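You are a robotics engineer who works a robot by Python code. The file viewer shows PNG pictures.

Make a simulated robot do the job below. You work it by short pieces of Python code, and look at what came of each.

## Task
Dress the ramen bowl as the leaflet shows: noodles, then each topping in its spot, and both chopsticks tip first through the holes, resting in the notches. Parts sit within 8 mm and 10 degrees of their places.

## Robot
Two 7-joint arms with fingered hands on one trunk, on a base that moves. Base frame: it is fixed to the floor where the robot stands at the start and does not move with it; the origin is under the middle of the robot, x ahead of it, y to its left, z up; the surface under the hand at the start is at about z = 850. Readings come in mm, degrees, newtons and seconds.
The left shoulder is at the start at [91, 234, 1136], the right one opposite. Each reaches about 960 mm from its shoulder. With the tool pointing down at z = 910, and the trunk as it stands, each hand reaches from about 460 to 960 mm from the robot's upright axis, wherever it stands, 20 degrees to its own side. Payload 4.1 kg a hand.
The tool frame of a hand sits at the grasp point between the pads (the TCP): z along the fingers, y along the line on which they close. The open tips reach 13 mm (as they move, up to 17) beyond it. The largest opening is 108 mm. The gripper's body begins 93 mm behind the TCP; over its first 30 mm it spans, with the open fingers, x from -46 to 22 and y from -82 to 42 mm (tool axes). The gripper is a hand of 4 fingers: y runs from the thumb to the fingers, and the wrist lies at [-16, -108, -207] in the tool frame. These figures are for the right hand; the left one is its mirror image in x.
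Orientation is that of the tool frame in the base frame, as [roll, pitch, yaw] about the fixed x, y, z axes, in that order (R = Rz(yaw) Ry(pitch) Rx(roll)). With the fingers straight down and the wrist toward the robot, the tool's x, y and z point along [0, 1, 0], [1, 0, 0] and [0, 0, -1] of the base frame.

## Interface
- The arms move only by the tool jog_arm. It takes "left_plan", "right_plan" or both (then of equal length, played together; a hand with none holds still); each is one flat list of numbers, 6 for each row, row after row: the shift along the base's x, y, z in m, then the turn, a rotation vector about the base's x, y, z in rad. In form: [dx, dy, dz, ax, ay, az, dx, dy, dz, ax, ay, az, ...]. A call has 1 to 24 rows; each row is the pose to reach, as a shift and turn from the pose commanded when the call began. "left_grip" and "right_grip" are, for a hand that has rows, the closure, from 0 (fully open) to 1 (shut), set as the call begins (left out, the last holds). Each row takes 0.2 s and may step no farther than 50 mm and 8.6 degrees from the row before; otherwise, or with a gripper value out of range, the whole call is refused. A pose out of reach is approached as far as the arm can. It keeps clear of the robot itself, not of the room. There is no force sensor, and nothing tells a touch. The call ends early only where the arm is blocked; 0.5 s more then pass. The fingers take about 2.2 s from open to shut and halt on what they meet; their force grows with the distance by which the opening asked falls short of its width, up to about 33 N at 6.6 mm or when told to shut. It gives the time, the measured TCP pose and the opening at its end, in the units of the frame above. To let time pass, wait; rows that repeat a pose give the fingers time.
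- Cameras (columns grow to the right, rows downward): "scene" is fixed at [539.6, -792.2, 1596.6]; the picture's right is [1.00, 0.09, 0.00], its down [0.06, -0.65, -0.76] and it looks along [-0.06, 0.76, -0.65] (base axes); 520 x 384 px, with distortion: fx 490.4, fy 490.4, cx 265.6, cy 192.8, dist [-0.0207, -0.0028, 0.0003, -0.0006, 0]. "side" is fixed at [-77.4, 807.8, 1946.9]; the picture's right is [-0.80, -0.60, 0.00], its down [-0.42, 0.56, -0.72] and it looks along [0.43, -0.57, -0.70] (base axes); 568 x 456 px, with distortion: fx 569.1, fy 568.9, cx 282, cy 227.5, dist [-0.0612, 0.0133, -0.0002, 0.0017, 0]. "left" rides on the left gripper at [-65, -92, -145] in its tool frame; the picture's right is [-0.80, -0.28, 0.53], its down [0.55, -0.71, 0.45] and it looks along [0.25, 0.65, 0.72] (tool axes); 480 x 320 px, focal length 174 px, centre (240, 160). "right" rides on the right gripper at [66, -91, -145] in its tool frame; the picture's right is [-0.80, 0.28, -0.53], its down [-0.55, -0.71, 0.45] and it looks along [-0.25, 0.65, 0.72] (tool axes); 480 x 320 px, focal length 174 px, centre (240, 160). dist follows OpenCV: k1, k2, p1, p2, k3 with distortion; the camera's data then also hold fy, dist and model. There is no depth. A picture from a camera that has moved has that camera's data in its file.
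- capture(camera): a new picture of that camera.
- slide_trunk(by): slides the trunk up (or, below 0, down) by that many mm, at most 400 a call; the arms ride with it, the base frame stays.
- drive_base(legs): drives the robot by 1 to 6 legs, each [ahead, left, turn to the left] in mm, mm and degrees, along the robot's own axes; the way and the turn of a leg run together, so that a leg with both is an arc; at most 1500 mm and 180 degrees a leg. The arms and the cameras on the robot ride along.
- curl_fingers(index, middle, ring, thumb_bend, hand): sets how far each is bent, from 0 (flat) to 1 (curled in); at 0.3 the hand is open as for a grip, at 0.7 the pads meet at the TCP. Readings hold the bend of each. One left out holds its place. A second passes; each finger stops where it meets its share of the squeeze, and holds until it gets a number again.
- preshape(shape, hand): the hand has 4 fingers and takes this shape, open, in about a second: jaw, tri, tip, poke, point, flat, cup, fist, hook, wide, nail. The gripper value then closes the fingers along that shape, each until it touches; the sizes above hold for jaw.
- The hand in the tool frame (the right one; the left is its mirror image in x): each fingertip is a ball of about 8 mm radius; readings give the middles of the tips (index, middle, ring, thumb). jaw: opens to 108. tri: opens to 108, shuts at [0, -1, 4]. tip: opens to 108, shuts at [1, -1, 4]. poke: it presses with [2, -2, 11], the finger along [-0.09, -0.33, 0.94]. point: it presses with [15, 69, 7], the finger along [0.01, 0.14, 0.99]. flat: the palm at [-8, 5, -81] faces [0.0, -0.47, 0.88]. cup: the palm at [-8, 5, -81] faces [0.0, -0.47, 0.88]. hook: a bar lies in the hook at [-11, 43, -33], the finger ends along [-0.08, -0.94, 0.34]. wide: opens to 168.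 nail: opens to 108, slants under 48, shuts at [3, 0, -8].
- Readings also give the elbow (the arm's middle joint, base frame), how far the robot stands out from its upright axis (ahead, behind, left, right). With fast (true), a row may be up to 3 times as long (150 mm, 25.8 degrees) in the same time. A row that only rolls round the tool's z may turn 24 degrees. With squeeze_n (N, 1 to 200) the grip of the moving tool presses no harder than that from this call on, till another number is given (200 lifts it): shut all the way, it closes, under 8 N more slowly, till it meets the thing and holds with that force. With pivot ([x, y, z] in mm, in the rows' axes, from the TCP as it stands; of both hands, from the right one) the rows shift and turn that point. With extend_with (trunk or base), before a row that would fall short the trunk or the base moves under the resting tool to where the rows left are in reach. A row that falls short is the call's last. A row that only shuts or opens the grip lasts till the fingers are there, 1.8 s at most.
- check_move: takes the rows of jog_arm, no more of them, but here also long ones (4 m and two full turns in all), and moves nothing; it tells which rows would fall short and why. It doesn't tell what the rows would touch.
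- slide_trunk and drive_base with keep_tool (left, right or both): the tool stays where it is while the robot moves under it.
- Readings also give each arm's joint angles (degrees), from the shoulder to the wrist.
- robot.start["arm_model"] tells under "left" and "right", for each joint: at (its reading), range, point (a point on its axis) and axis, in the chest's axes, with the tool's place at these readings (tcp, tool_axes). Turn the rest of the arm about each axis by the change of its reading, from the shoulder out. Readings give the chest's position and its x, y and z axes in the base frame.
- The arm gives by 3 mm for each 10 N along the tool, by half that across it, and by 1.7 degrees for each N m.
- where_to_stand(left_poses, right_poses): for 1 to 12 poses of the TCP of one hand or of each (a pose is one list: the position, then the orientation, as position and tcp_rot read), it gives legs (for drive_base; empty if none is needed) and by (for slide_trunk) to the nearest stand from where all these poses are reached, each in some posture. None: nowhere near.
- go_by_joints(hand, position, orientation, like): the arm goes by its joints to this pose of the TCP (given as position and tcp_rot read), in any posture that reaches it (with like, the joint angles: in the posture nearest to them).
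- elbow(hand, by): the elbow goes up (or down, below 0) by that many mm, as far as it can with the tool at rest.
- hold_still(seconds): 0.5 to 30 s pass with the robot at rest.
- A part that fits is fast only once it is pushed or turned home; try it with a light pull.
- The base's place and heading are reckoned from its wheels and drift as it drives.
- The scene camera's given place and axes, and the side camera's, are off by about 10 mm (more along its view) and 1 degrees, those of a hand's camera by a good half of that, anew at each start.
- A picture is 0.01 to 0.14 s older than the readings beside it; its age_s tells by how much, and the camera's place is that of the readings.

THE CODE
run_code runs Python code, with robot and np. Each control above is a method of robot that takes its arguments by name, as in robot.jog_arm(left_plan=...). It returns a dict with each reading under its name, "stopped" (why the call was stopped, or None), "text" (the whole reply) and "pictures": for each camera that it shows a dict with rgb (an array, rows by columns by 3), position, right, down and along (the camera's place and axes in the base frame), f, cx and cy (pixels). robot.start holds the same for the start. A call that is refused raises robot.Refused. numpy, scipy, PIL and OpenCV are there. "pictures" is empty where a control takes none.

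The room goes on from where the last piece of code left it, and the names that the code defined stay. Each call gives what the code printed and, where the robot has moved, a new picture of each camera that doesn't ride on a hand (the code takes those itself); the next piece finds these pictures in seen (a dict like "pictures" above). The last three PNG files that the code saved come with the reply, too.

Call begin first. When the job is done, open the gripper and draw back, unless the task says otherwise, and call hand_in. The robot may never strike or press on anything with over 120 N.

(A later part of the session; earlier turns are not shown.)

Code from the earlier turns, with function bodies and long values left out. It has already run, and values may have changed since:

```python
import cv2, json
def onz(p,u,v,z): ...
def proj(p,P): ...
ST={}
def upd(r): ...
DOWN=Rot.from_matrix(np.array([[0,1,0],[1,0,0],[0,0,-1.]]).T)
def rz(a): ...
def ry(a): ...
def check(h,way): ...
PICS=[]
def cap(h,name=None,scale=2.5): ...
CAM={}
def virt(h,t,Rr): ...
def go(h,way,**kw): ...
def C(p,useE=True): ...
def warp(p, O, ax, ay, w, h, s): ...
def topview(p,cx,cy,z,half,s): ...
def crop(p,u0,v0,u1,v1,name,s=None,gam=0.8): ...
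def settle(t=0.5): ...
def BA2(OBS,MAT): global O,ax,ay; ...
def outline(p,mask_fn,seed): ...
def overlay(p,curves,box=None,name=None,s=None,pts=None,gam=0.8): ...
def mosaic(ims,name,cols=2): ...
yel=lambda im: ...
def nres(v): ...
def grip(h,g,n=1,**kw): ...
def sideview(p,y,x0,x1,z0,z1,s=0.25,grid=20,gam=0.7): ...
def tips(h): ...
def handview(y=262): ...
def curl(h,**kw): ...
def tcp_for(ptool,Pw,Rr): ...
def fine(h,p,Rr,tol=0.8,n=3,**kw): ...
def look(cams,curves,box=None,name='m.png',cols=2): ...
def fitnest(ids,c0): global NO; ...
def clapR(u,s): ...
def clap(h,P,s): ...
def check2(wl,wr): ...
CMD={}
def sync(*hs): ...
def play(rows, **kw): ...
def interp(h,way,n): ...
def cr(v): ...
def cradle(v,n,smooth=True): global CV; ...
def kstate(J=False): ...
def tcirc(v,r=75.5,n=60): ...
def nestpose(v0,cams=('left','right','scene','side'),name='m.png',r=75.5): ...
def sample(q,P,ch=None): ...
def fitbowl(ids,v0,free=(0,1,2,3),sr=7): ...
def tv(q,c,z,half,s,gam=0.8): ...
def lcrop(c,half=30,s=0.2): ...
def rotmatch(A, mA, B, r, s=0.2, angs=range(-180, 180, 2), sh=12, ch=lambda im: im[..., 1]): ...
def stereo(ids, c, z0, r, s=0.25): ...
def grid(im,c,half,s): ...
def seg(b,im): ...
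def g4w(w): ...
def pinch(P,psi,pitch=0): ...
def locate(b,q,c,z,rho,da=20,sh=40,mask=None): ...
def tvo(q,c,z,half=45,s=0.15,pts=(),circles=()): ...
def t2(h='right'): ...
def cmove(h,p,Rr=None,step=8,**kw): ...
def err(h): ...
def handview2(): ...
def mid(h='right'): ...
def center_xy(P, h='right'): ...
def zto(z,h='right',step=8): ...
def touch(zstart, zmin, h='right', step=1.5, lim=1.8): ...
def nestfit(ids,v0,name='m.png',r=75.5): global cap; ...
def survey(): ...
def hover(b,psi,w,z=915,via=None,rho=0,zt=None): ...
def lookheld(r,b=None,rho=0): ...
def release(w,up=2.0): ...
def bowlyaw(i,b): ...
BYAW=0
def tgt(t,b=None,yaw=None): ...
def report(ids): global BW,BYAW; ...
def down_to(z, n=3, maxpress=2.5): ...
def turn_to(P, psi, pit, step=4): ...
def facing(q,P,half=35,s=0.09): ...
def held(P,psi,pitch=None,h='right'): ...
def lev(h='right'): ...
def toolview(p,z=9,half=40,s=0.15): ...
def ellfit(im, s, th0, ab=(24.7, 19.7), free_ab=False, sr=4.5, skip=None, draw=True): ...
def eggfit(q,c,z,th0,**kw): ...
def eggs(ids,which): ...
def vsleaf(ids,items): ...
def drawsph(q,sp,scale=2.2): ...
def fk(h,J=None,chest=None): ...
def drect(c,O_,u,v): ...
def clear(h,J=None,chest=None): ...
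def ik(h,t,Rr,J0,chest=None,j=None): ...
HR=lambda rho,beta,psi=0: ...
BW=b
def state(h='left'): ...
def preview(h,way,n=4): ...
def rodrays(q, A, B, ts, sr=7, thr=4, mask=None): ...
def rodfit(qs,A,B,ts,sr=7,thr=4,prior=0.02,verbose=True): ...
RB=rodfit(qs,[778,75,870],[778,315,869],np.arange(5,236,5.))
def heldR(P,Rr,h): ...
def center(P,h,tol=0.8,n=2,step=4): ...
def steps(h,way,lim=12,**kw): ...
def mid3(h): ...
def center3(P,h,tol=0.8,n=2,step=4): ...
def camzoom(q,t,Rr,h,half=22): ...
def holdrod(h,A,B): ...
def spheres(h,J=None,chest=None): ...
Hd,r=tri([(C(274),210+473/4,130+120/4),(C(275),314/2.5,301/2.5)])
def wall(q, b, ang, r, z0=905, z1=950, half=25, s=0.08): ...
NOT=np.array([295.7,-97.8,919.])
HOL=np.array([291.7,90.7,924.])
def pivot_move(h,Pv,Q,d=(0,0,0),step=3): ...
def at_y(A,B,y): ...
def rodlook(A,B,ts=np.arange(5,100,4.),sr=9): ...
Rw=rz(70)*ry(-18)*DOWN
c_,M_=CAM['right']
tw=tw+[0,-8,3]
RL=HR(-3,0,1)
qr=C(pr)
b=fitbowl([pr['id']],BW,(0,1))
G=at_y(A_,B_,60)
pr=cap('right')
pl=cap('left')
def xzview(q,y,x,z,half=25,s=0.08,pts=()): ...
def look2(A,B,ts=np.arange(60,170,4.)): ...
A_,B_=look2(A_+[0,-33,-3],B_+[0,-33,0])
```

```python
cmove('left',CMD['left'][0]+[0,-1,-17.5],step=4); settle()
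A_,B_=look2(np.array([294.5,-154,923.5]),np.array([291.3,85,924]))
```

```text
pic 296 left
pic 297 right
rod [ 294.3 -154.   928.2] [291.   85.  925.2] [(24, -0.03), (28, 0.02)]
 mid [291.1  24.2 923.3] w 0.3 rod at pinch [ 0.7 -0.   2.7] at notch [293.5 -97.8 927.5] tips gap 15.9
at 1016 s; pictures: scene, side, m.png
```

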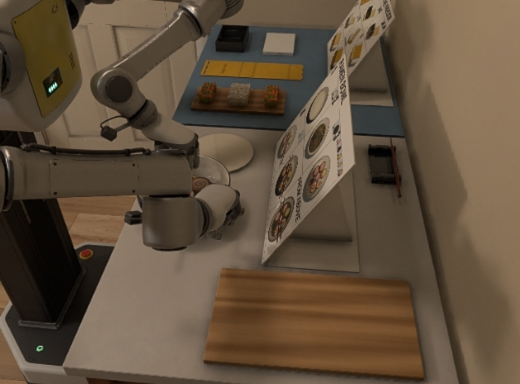

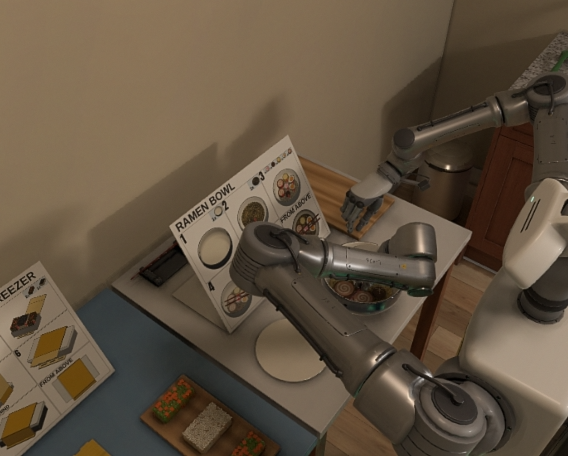

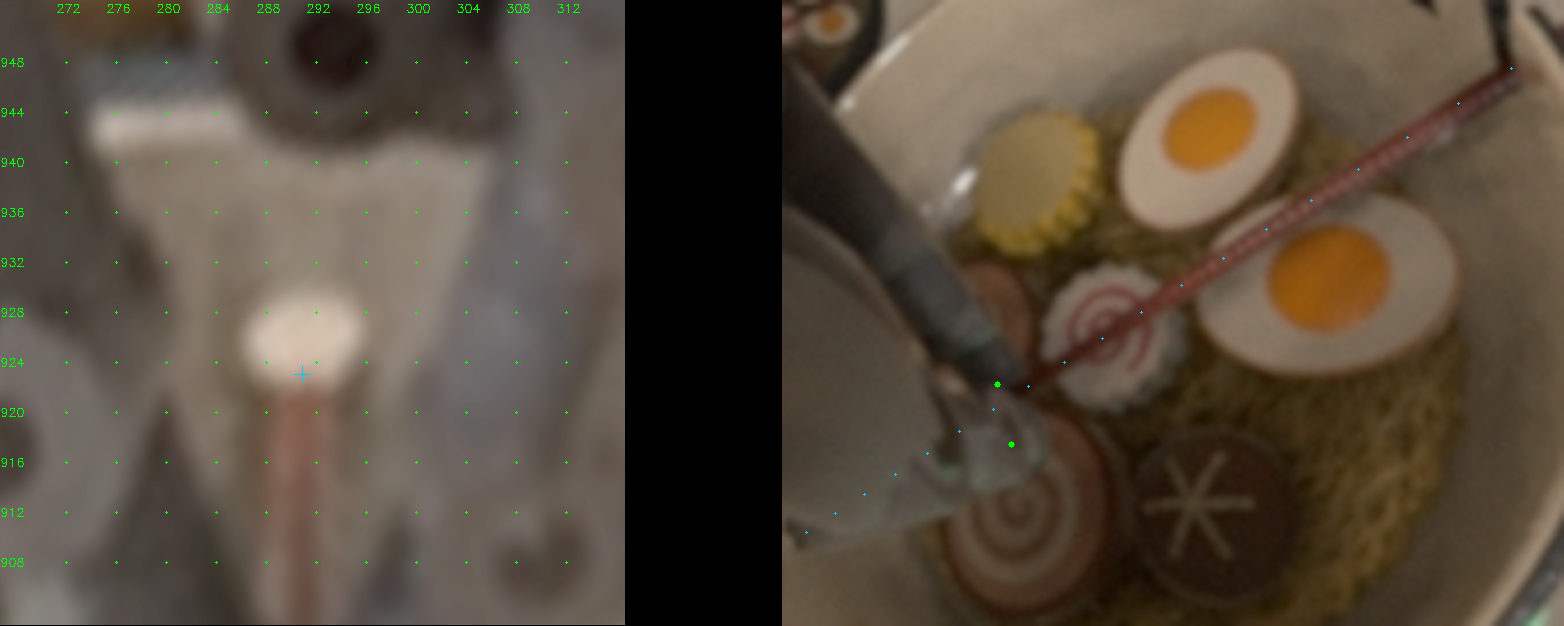

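```python
def bowlshift(i0,i1,box=(40,60,130,150)):
    u0,v0,u1,v1=box; a=PICS[i0]['rgb'][v0:v1,u0:u1].mean(2); b=PICS[i1]['rgb'][v0:v1,u0:u1].mean(2)
    w=cv2.createHanningWindow(a.shape[::-1],cv2.CV_64F); return np.round(cv2.phaseCorrelate(a,b,w)[0],2)
cmove('left',CMD['left'][0]+[-0.1,9,0.8],step=2); settle()
A_,B_=look2(A_+[0,9,0],B_+[0,9,1]); print('bowl shift px',bowlshift(297,len(PICS)-1))
```

```text
pic 298 left
pic 299 right
rod [ 294.4 -145.   925.9] [290.1  94.  923.7] [(24, 0.01), (28, -0.03)]
 mid [290.5  32.5 925.6] w 0.3 rod at pinch [ 0.7  0.  -1.3] at notch [293.5 -97.8 925.5] tips gap 15.9
bowl shift px [-0.03 -0.06]
at 1018 s; pictures: scene, side, m.png
```

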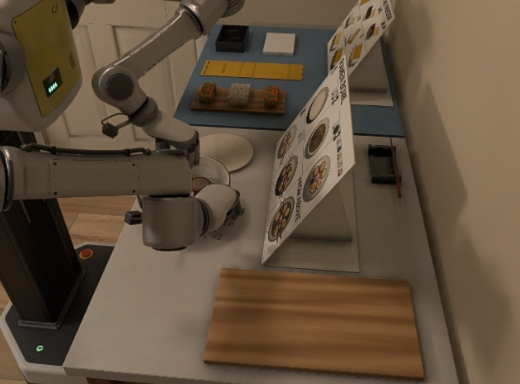

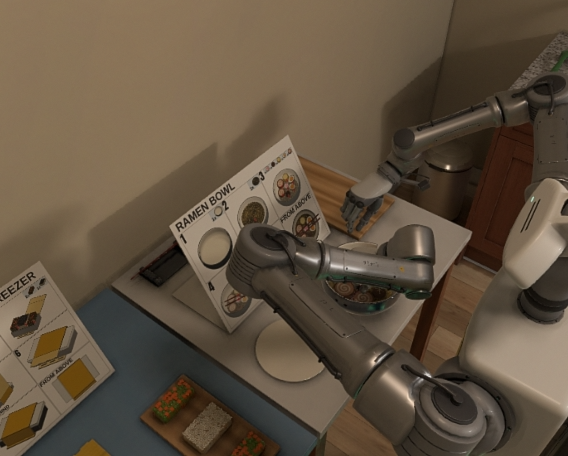

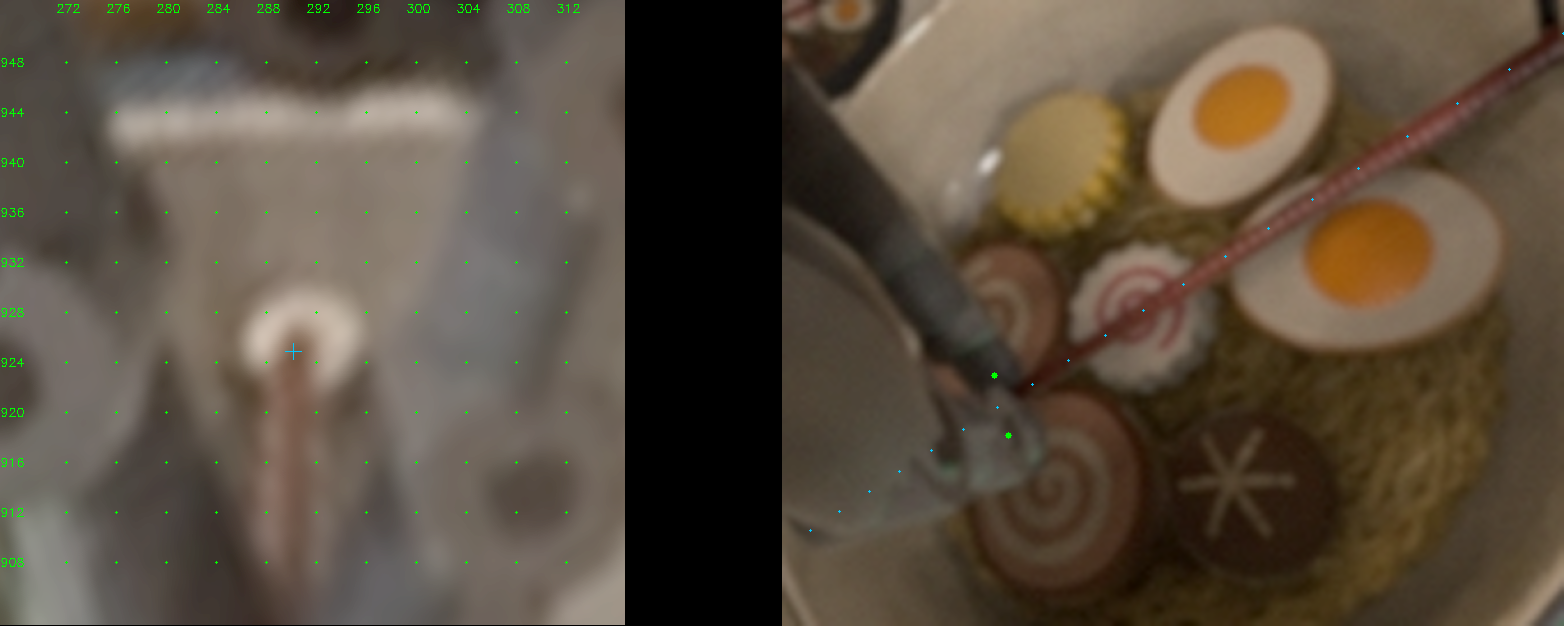

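```python
cmove('left',CMD['left'][0]+[0.2,23,-0.5],step=3); settle()
A_,B_=look2(A_+[0,23,0],B_+[0,23,0],ts=np.arange(35,150,4.)); print('bowl shift px',bowlshift(297,len(PICS)-1))
qr=C(len(PICS)-1); ql=C(len(PICS)-2)
def tgrid(q,c,z,half=30,s=0.1):
    im=tv(q,c,z,half,s) if False else np.ascontiguousarray(np.clip((topview(q,c[0],c[1],z,half,s)/255.)**.7*300,0,255).astype(np.uint8)); n=im.shape[0]
    for Y in range(int(c[1]-half)//5*5+5,int(c[1]+half),5):
        u=int(n/2-(Y-c[1])/s); cv2.line(im,(u,0),(u,25),(0,255,0),1); cv2.putText(im,str(Y),(u-15,38),0,.38,(0,255,0))
        for X in range(int(c[0]-half)//5*5+5,int(c[0]+half),5): v=int(n/2-(X-c[0])/s); cv2.circle(im,(u,v),1,(0,255,0),-1); cv2.putText(im,str(X),(0,v+4),0,.38,(0,255,0))
    return im
mosaic([tgrid(qr,[300,-110],923),tgrid(qr,[300,-110],919.5)],'a.png')
```

```text
pic 300 left
pic 301 right
rod [ 294.1 -122.   925.2] [290.6 116.9 918.5] [(27, 0.03), (29, 0.03)]
 mid [291.   56.8 924.6] w 0.3 rod at pinch [ 0.5 -0.  -4.4] at notch [293.7 -97.8 924.5] tips gap 16.8
bowl shift px [-0.06 -0.07]
at 1020 s; pictures: scene, side, m.png, a.png
```

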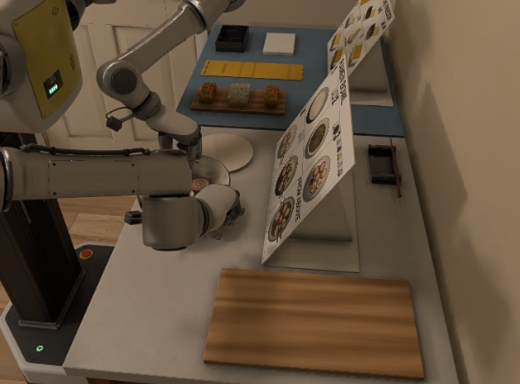

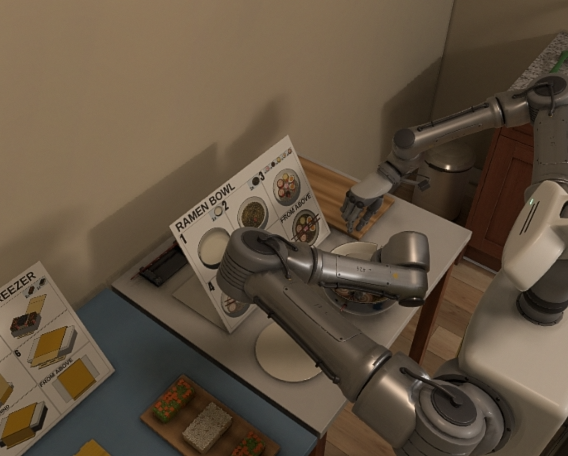

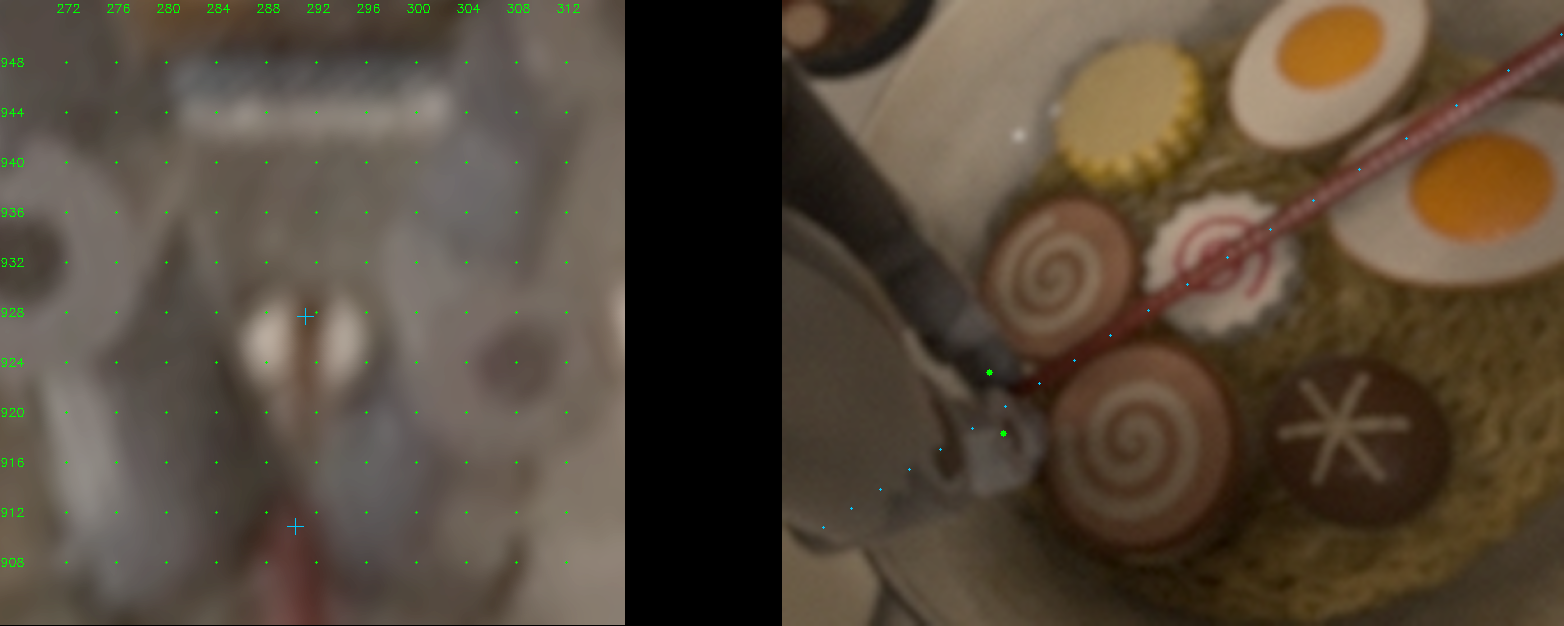

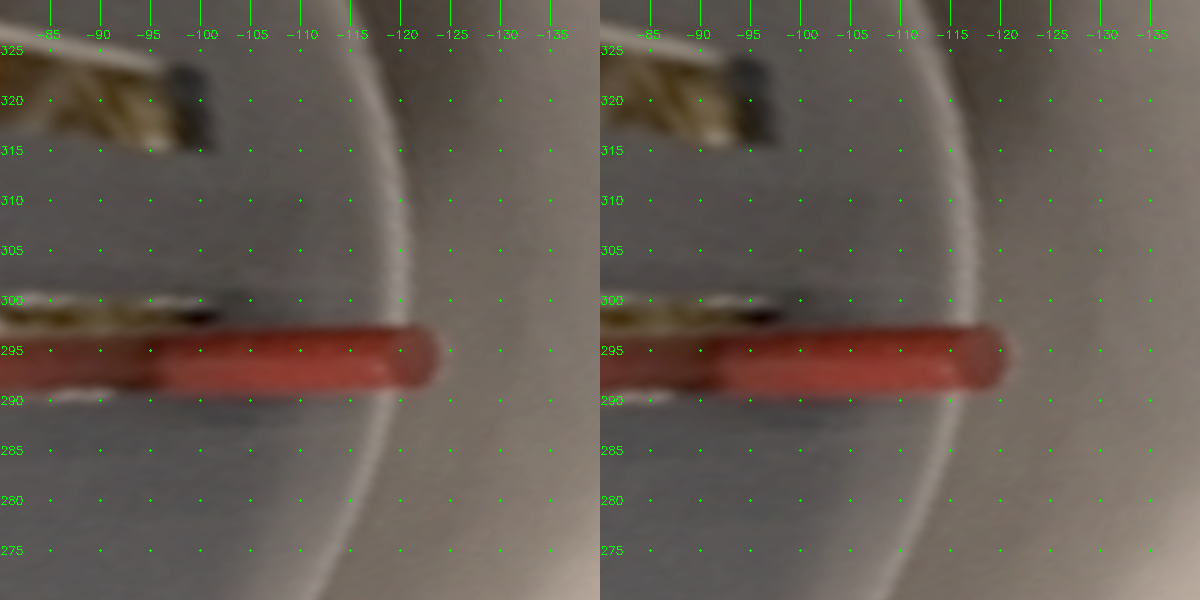

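```python
cmove('left',CMD['left'][0]+[0,0,-1.0]); grip('left',g4w(14),3); settle()
cmove('left',CMD['left'][0]+[0,0,20],step=3); cmove('left',CMD['left'][0]+[0,0,50],step=10); settle(); state()
pl=cap('left'); pr=cap('right'); print('bowl shift px',bowlshift(297,pr['id']))
mosaic([crop(pr,20,10,260,220,None,3.4),crop(pl,150,100,390,310,None,3.4)],'m.png')
```

```text
left grip 0.8468468468468469 w 16.4 [0.63, 0.93, 0.95, 0.63] [[-0.6, 16.4, 5.5], [9.4, -4.2, -52.2], [26.9, -8.2, -59.9], [0.3, -17.6, 2.8]] 
left [293.   58.1 998.2] J [ 102.   18.  -87.  133.   66. -100.  136.] elb [ 336.  359. 1288.] chest 1187.5 {}
pic 302 left
pic 303 right
bowl shift px [-0. -0.]
at 1027 s; pictures: scene, side, m.png
```

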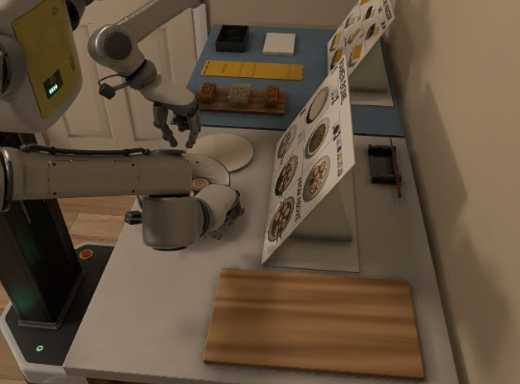

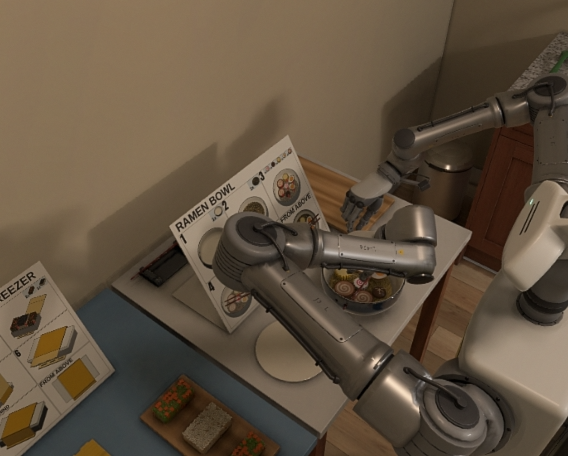

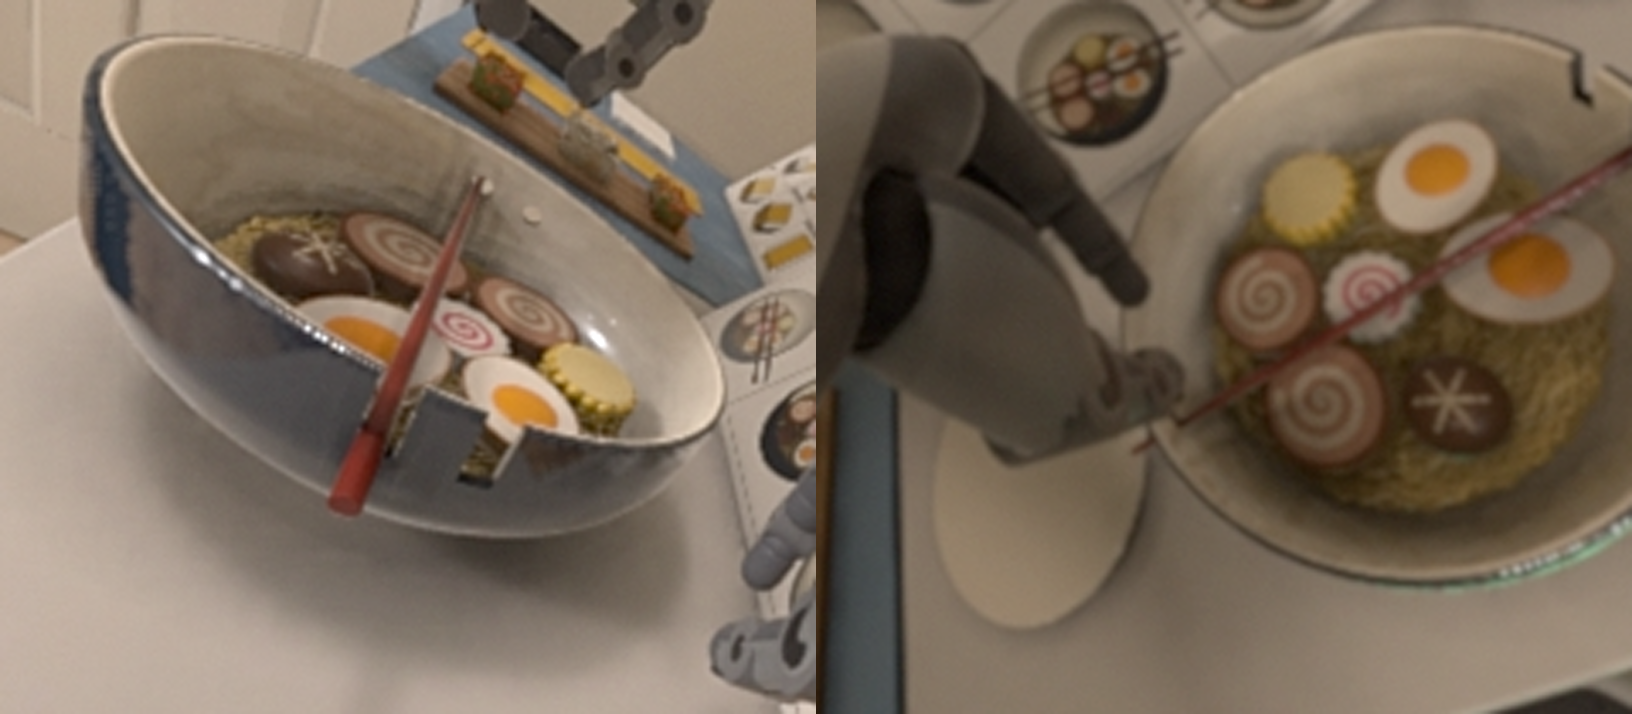

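```python
print(check('right',[([420,-190,1075],rz(55)*ry(-10)*DOWN)]).split('\n')[0])
go('right',[([410,-160,990],Rw),([420,-190,1075],rz(55)*ry(-10)*DOWN)],quiet=True); state('right')
way=[([340,200,1050],HR(15,0)),([440,400,1110],HR(25,0)),([540,430,1150],HR(25,0))]; preview('left',way)
go('left',way,quiet=True); state()
r=upd(robot.slide_trunk(by=-90)); print(r['stopped']); settle(); state(); state('right')
```

```text
every row is in reach
right [ 418.  -189.7 1075.4] J [ 88. 102. -85. 120. 130. -40. -34.] elb [  26. -422. 1323.] chest 1190.5 {}
  preview [ 340.  200. 1050.] e 28.2 [  61.   34.  -47.  142.   51. -113.  100.] {}
  preview [ 440.  400. 1110.] e 0.0 [  39.   43.   -2.  134.   62. -106.   64.] {'table': (88, 'elbow'), 'food': (42, 'elbow')}
  preview [ 540.  430. 1150.] e 0.0 [  50.   44.   -5.  112.   61. -101.   53.] {'food': (66, 'elbow')}
left hand would fall short: row 1, 2 (row 1: joint 4, 7 at its end (1 is at the shoulder); short by 40.0 mm and 5.0 degrees; another posture of the arm reaches the last pose; with extend_with the robot looks for a place from which the rows are in reach)
left hand would fall short: row 1, 2 (row 1: joint 4, 7 at its end (1 is at the shoulder); short by 40.0 mm and 5.0 degrees; another posture of the arm reaches the last pose; with extend_with the robot looks for a place from which the rows are in reach)
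left fingertips at the last pose, as now bent (base frame): [[556.0, 427.0, 1146.0], [536.0, 460.0, 1192.0], [532.0, 480.0, 1193.0], [523.0, 429.0, 1147.0]]
Traceback (most recent call last):
  File "code165", line 5, in <module>
    go('left',way,quiet=True); state()
    ~~^^^^^^^^^^^^^^^^^^^^^^^
  File "code9", line 4, in go
    if not t.startswith('every row'): print(t); raise Exception('unreach')
                                                ^^^^^^^^^^^^^^^^^^^^^^^^^^
Exception: unreach
at 1028 s; pictures: scene, side
```

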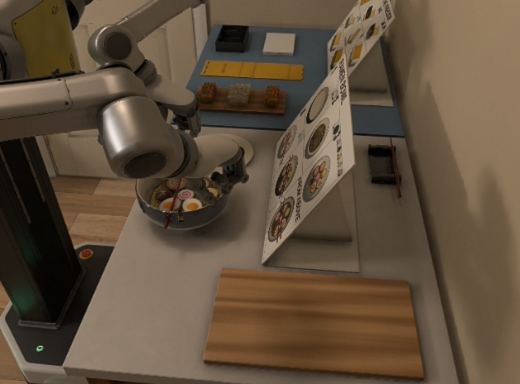

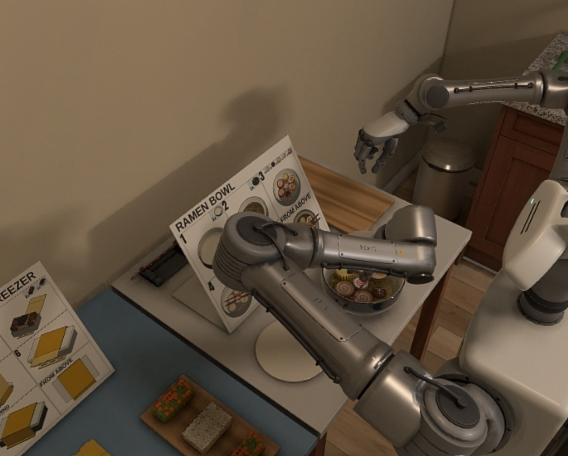

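```python
way=[([340,90,1000],HR(20,3)),([410,200,1010],HR(25,3)),([450,400,1050],HR(25,0)),([540,430,1150],HR(25,0))]; preview('left',way)
steps('left',way,step=30,astep=5)
```

```text
preview [ 340.   90. 1000.] e 0.0 [ 88.  37. -87. 139.  43. -83. 134.] {}
  preview [ 410.  200. 1010.] e 0.0 [ 80.  58. -84. 138.  41. -65. 119.] {'gusset': (73, 'pip')}
  preview [ 450.  400. 1050.] e 0.0 [ 74.  88. -78. 135.  58. -43.  90.] {}
  preview [ 540.  430. 1150.] e 0.0 [ 86.  83. -74. 115.  86. -49.  67.] {}
every row is in reach
left [339.2  90.8 999. ] J [ 88.  37. -87. 139.  43. -84. 135.] elb [ 339.  501. 1231.] chest 1188.3 {}
left [ 410.2  199.7 1011.6] J [ 81.  59. -86. 139.  41. -64. 121.] elb [ 271.  645. 1236.] chest 1190.8 {'gusset': (78, 'pip')}
left [ 449.6  400.  1050.9] J [ 80.  89. -84. 136.  57. -42.  92.] elb [ 114.  756. 1287.] chest 1185.4 {}
left [ 540.3  429.  1149.4] J [ 93.  84. -82. 116.  87. -46.  67.] elb [ 146.  728. 1318.] chest 1188.8 {}
at 1035 s; pictures: scene, side
```

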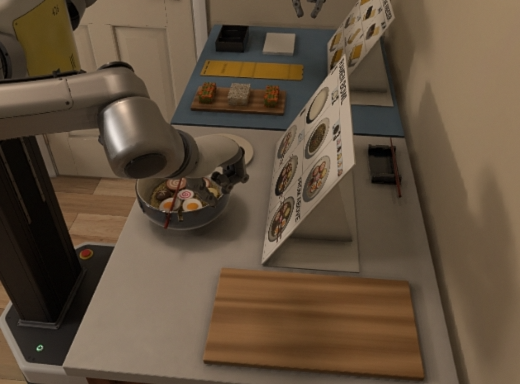

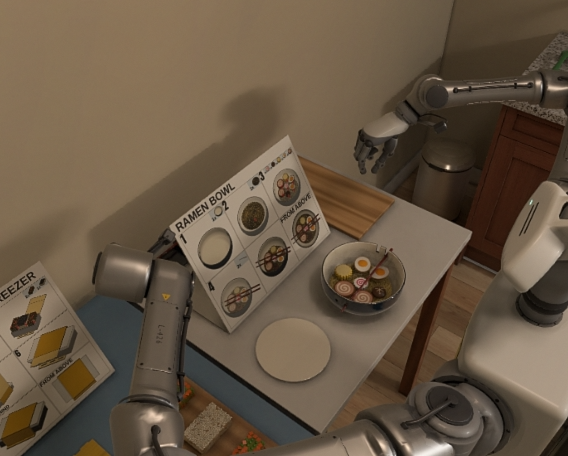

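```python
r=upd(robot.slide_trunk(by=-90)); print(r['stopped']); settle(); state(); state('right')
grip('left',g4w(18),3,squeeze_n=200)
RL=HR(36,-7,0); G=np.array([780.3,299,869.3])
way=[([640,385,1010],HR(35,0)),([730,335,940],HR(36,-3)),heldR(G+[-2,6,28],RL,'left')]
preview('left',way+[heldR(G,RL,'left'),heldR(G+[0,66,3],HR(26,-7,0),'left'),heldR([780,300,895],HR(37,-7,-3),'left'),heldR([780,253,870],HR(37,-7,-3),'left')])
```

```text
None
left [ 540.1  429.3 1059.4] J [ 94.  84. -83. 116.  87. -45.  67.] elb [ 147.  729. 1236.] chest 1098.0 {}
right [ 418.6 -187.2  986.6] J [ 92. 102. -90. 120. 130. -40. -34.] elb [  26. -418. 1232.] chest 1098.0 {}
left grip 0.8108108108108109 w 20.0 [0.62, 0.93, 0.95, 0.62] [[0.0, 17.1, 5.6], [9.0, -4.7, -50.7], [26.9, -8.2, -59.9], [0.6, -18.1, 3.2]] 
  preview [ 640.  385. 1010.] e 0.0 [ 87.  69. -82.  96.  91. -35.  62.] {'nleaf': (68, 'palm')}
  preview [730. 335. 940.] e 0.0 [ 83.  51. -82.  74.  92. -29.  53.] {'leaf': (73, 'cam'), 'nleaf': (50, 'palm'), 'wall': (58, 'pip')}
  preview [778. 307. 901.] e 0.0 [ 80.  40. -79.  58.  95. -26.  42.] {'leaf': (60, 'cam'), 'nleaf': (31, 'wrist'), 'wall': (12, 'pip'), 'table': (56, 'ring')}
  preview [780. 301. 873.] e 0.0 [ 78.  37. -79.  55.  95. -25.  40.] {'leaf': (56, 'fore'), 'nleaf': (25, 'wrist'), 'wall': (10, 'pip'), 'table': (28, 'ring')}
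  preview [780. 367. 876.] e 0.0 [ 80.  42. -83.  57.  91. -28.  41.] {'leaf': (64, 'fore'), 'nleaf': (15, 'wrist'), 'wall': (10, 'pip'), 'table': (31, 'ring')}
  preview [780. 302. 899.] e 0.0 [ 78.  37. -72.  52. 102. -30.  29.] {'leaf': (64, 'fore'), 'nleaf': (15, 'wrist'), 'wall': (8, 'pip'), 'table': (42, 'ring')}
  preview [780. 255. 874.] e 0.0 [ 79.  32. -76.  51.  98. -26.  35.] {'leaf': (24, 'fore'), 'nleaf': (27, 'wrist'), 'wall': (8, 'pip'), 'table': (28, 'ring'), 'gusset': (86, 'cam')}
every row is in reach
at 1038 s; pictures: scene, side
```

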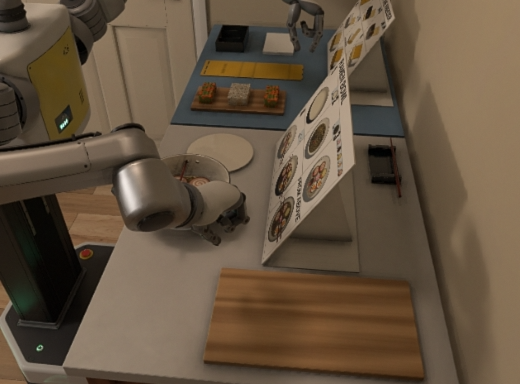

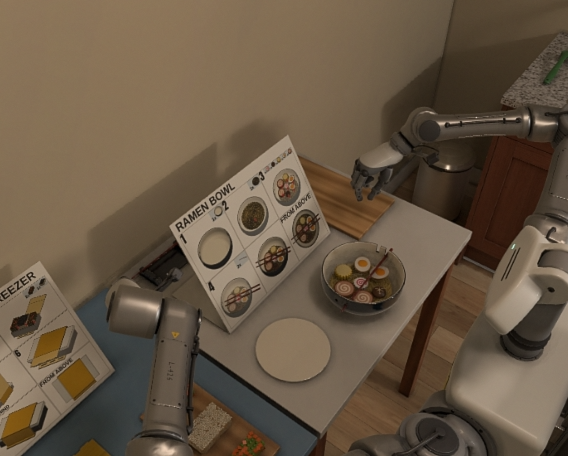

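```python
RL=HR(32,-11,0)
way=[([640,385,1010],HR(33,0)),([730,335,940],HR(33,-5)),heldR(G+[-2,6,28],RL,'left')]
preview('left',way+[heldR(G,RL,'left'),heldR(G+[0,66,3],HR(19,-11,0),'left')])
steps('left',way,step=20,astep=4,lim=9); settle(); sync('left')
center(G+[0,0,12],'left',n=1); center(G,'left'); state(); print(t2('left'))
q=C(cap('left')); Sq=C(cap('scene'))
mosaic([overlay(q,[np.linspace(*RB,25)[12:],t2('left')],box=(190,150,310,250)),overlay(Sq,[t2('left')],box=(365,110,425,165))],'m.png')
```

```text
preview [ 640.  385. 1010.] e 0.0 [ 88.  68. -83.  96.  90. -36.  63.] {'nleaf': (71, 'palm')}
  preview [730. 335. 940.] e 0.0 [ 83.  52. -85.  76.  85. -28.  59.] {'leaf': (65, 'cam'), 'nleaf': (54, 'palm'), 'wall': (59, 'pip')}
  preview [778. 307. 901.] e 0.0 [ 81.  42. -85.  63.  80. -21.  57.] {'leaf': (47, 'cam'), 'nleaf': (48, 'wrist'), 'wall': (15, 'pip'), 'table': (61, 'ring')}
  preview [780. 301. 873.] e 0.0 [ 79.  39. -86.  61.  79. -19.  57.] {'leaf': (50, 'cam'), 'nleaf': (42, 'wrist'), 'wall': (13, 'pip'), 'table': (33, 'ring'), 'food': (75, 'fore')}
  preview [780. 366. 877.] e 0.0 [ 81.  43. -90.  63.  71. -25.  60.] {'leaf': (59, 'cam'), 'nleaf': (39, 'flange'), 'wall': (13, 'pip'), 'table': (36, 'ring'), 'food': (76, 'fore')}
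every row is in reach
left [ 641.9  385.1 1010.3] J [ 88.  69. -83.  97.  90. -36.  63.] elb [ 228.  679. 1197.] chest 1094.7 {'nleaf': (72, 'palm')}
left [730.4 335.5 939.4] J [ 84.  53. -85.  78.  84. -28.  61.] elb [ 295.  608. 1146.] chest 1094.6 {'leaf': (66, 'cam'), 'nleaf': (60, 'palm'), 'wall': (63, 'pip')}
left [778.3 305.4 901.3] J [ 81.  43. -85.  66.  77. -21.  60.] elb [ 321.  556. 1099.] chest 1095.0 {'leaf': (44, 'cam'), 'nleaf': (53, 'wrist'), 'wall': (19, 'pip'), 'table': (65, 'ring')}
left [780.  301.  874.1] J [ 79.  41. -85.  64.  75. -19.  60.] elb [ 323.  546. 1083.] chest 1095.0 {'leaf': (51, 'cam'), 'nleaf': (46, 'wrist'), 'wall': (17, 'pip'), 'table': (38, 'ring'), 'food': (73, 'fore')}
[[797.706 298.097 872.75 ]
 [762.835 299.768 867.614]]
pic 304 left
pic 305 scene
at 1049 s; pictures: scene, side, m.png
```

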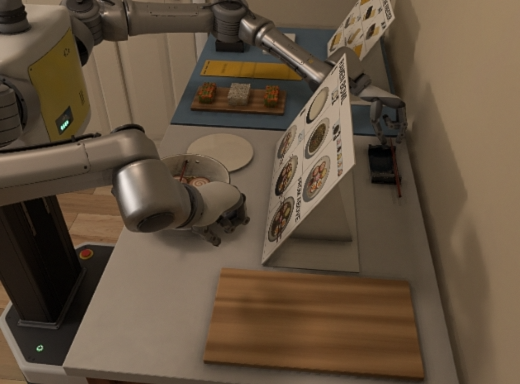

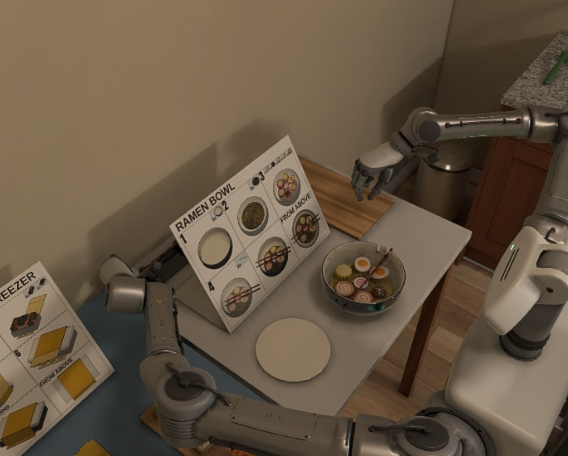

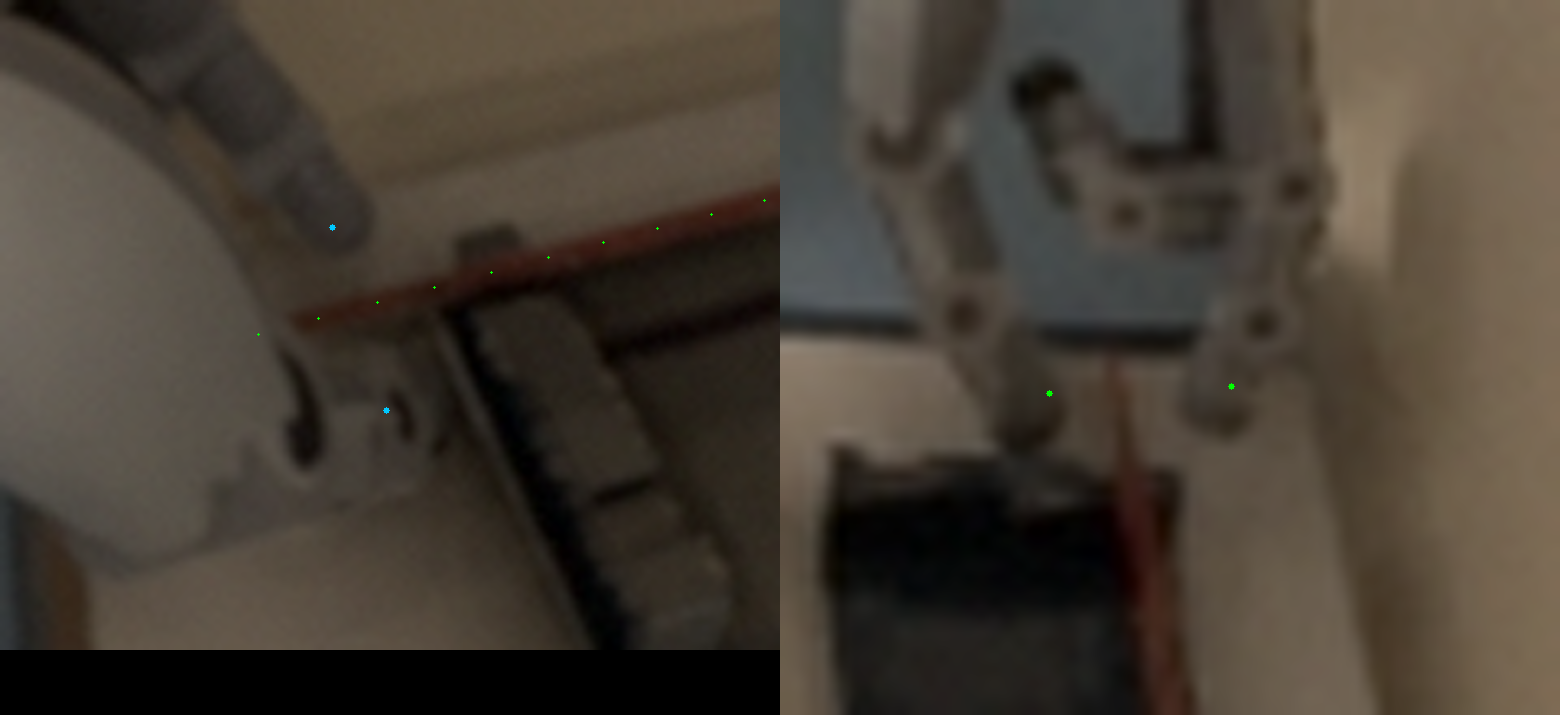

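```python
grip('left',g4w(12),2); settle(); center(G+[0.8,0,0.2],'left',n=1)
grip('left',1.0,1,squeeze_n=4); settle(0.5); print(ST['left_width'],t2('left'))
M=mid('left'); cmove('left',CMD['left'][0]+[0,0,2.5]); G1=np.array([781.5,M[1]+65,872.3])
p,Rr=heldR(G1,HR(20,-11,0),'left'); cmove('left',p-err('left')[0],Rr,step=4); settle(); state(); print(t2('left'))
q=C(cap('left')); Sq=C(cap('scene'))
mosaic([overlay(q,[t2('left')],box=(200,70,460,250)),overlay(Sq,[t2('left')],box=(345,100,425,205),s=7)],'m.png')
```

```text
left grip 0.8648648648648649 w 11.8 [0.64, 0.93, 0.95, 0.66] [[-1.9, 13.3, 5.4], [9.0, -4.7, -50.7], [27.1, -8.6, -58.8], [-0.4, -15.8, 4.0]] 
left grip 1.0 w 0.0 [0.69, 0.94, 0.96, 0.7] [[-0.5, 8.6, 3.9], [8.3, -3.9, -52.3], [26.7, -7.1, -61.3], [-0.6, -7.9, 3.0]] 
0.0 [[789.015 299.071 870.836]
 [772.473 299.094 867.881]]
left [780.2 365.2 876.2] J [ 81.  44. -89.  64.  71. -25.  60.] elb [ 316.  566. 1105.] chest 1098.1 {'leaf': (73, 'cam'), 'nleaf': (36, 'flange'), 'wall': (16, 'pip'), 'table': (48, 'ring'), 'food': (80, 'fore')}
[[786.856 362.575 872.814]
 [772.334 362.861 871.023]]
pic 306 left
pic 307 scene
at 1058 s; pictures: scene, side, m.png
```

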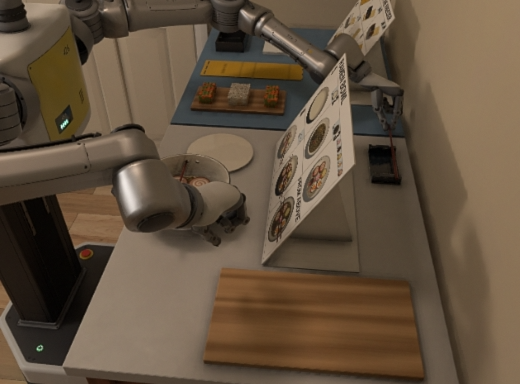

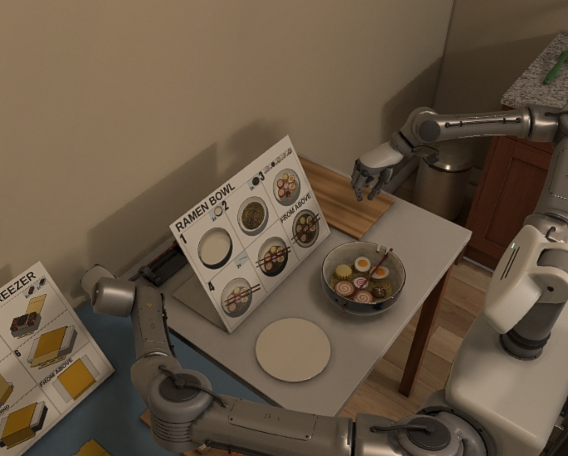

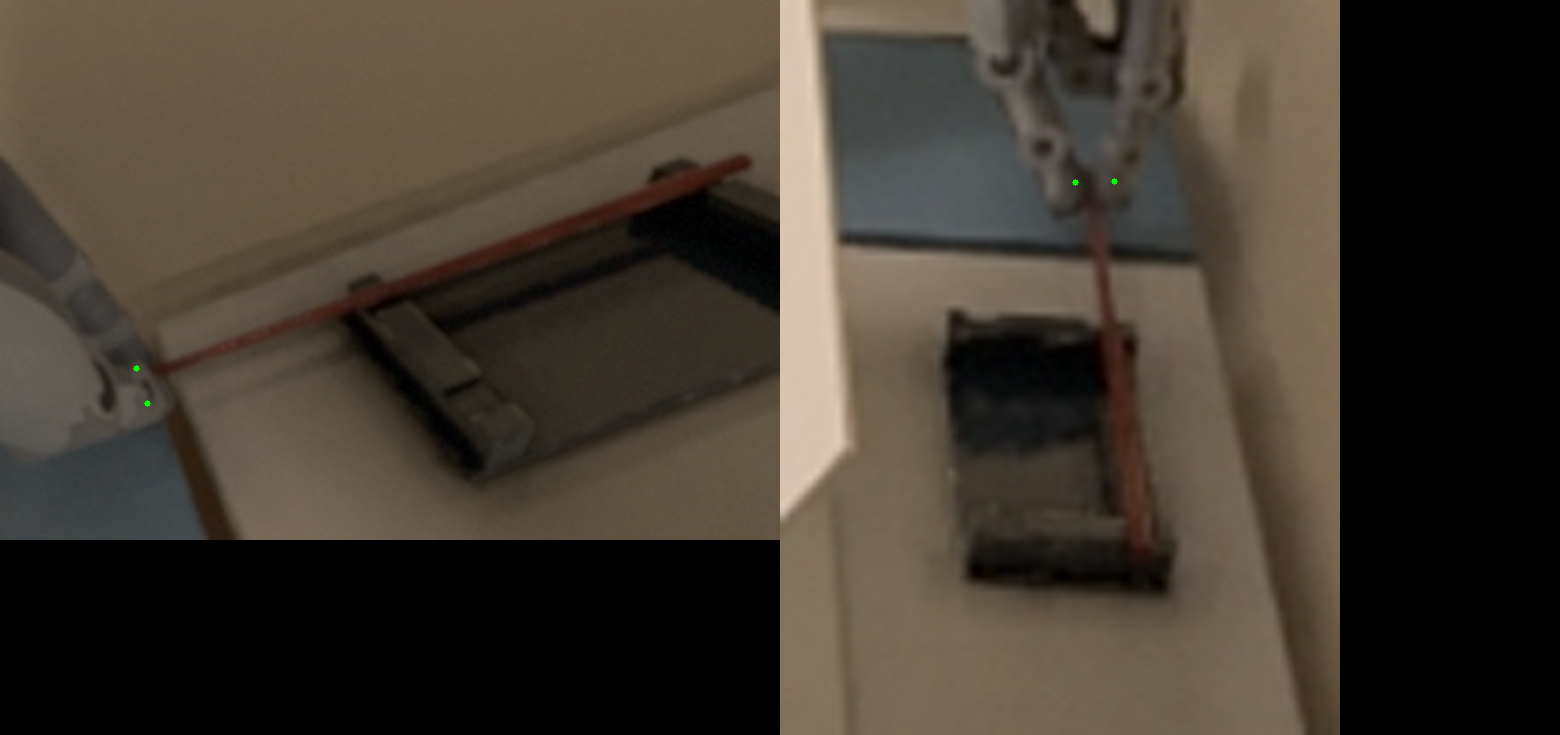

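```python
print('handle end',onz(q,200+750/3,70+162/3,871))
center([781,mid('left')[1],869.6],'left',n=1)
grip('left',g4w(18),3,squeeze_n=200); settle()
cmove('left',CMD['left'][0]+[0,-5,32],step=6); settle(); state()
RL=HR(38,-10,-2); G=np.array([780,253,870.5])
way=[heldR([778,315,902],HR(28,-10,-1),'left'),heldR(G+[-1,10,24],RL,'left')]
preview('left',way+[heldR(G,RL,'left')])
steps('left',way,step=10,astep=3,lim=9); settle(); sync('left')
center(G+[0,1,10],'left',n=1); state(); center(G,'left'); state(); print(t2('left'))
q=C(cap('left')); Sq=C(cap('scene')); print('handle end?')
mosaic([overlay(q,[tips('left')],box=(190,130,370,250)),overlay(Sq,[tips('left')],box=(365,115,430,190))],'m.png')
```

```text
handle end [776.397 140.987 871.   ]
left grip 0.8108108108108109 w 18.9 [0.61, 0.93, 0.95, 0.63] [[-0.3, 17.4, 4.1], [10.2, -4.1, -51.6], [27.3, -8.6, -59.6], [1.0, -19.2, 3.5]] 
left [782.9 361.4 906.3] J [ 83.  45. -88.  65.  73. -28.  58.] elb [ 315.  567. 1120.] chest 1099.0 {'leaf': (61, 'cam'), 'nleaf': (45, 'flange'), 'wall': (15, 'pip'), 'table': (77, 'ring')}
  preview [778. 316. 906.] e 0.0 [ 82.  42. -84.  62.  82. -25.  53.] {'leaf': (47, 'cam'), 'nleaf': (49, 'flange'), 'wall': (11, 'pip'), 'table': (68, 'ring')}
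  preview [779. 265. 898.] e 0.0 [ 79.  37. -77.  58.  92. -23.  42.] {'leaf': (30, 'fore'), 'nleaf': (50, 'wrist'), 'wall': (11, 'pip'), 'table': (53, 'ring')}
  preview [780. 255. 874.] e 0.0 [ 77.  34. -77.  55.  92. -21.  41.] {'leaf': (25, 'fore'), 'nleaf': (52, 'wrist'), 'wall': (10, 'pip'), 'table': (29, 'ring'), 'food': (86, 'elbow'), 'gusset': (86, 'cam')}
every row is in reach
left [778.3 315.2 905.3] J [ 81.  42. -85.  64.  79. -24.  56.] elb [ 323.  551. 1113.] chest 1104.0 {'leaf': (43, 'cam'), 'nleaf': (57, 'wrist'), 'wall': (18, 'pip'), 'table': (72, 'ring')}
left [778.9 265.7 898. ] J [ 78.  38. -77.  59.  91. -22.  44.] elb [ 330.  528. 1086.] chest 1104.0 {'leaf': (34, 'fore'), 'nleaf': (51, 'wrist'), 'wall': (15, 'pip'), 'table': (56, 'ring')}
left [779.9 257.  882.8] J [ 78.  36. -78.  58.  90. -21.  44.] elb [ 330.  521. 1077.] chest 1104.0 {'leaf': (25, 'fore'), 'nleaf': (56, 'wrist'), 'wall': (14, 'pip'), 'table': (42, 'ring'), 'gusset': (89, 'cam')}
left [780.2 253.5 875.4] J [ 77.  35. -78.  57.  90. -20.  44.] elb [ 331.  519. 1074.] chest 1104.0 {'leaf': (24, 'fore'), 'nleaf': (56, 'wrist'), 'wall': (15, 'pip'), 'table': (34, 'ring'), 'food': (89, 'fore'), 'gusset': (87, 'cam')}
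[[797.749 250.081 875.393]
 [761.829 252.823 868.77 ]]
pic 308 left
pic 309 scene
handle end?
at 1071 s; pictures: scene, side, m.png
```

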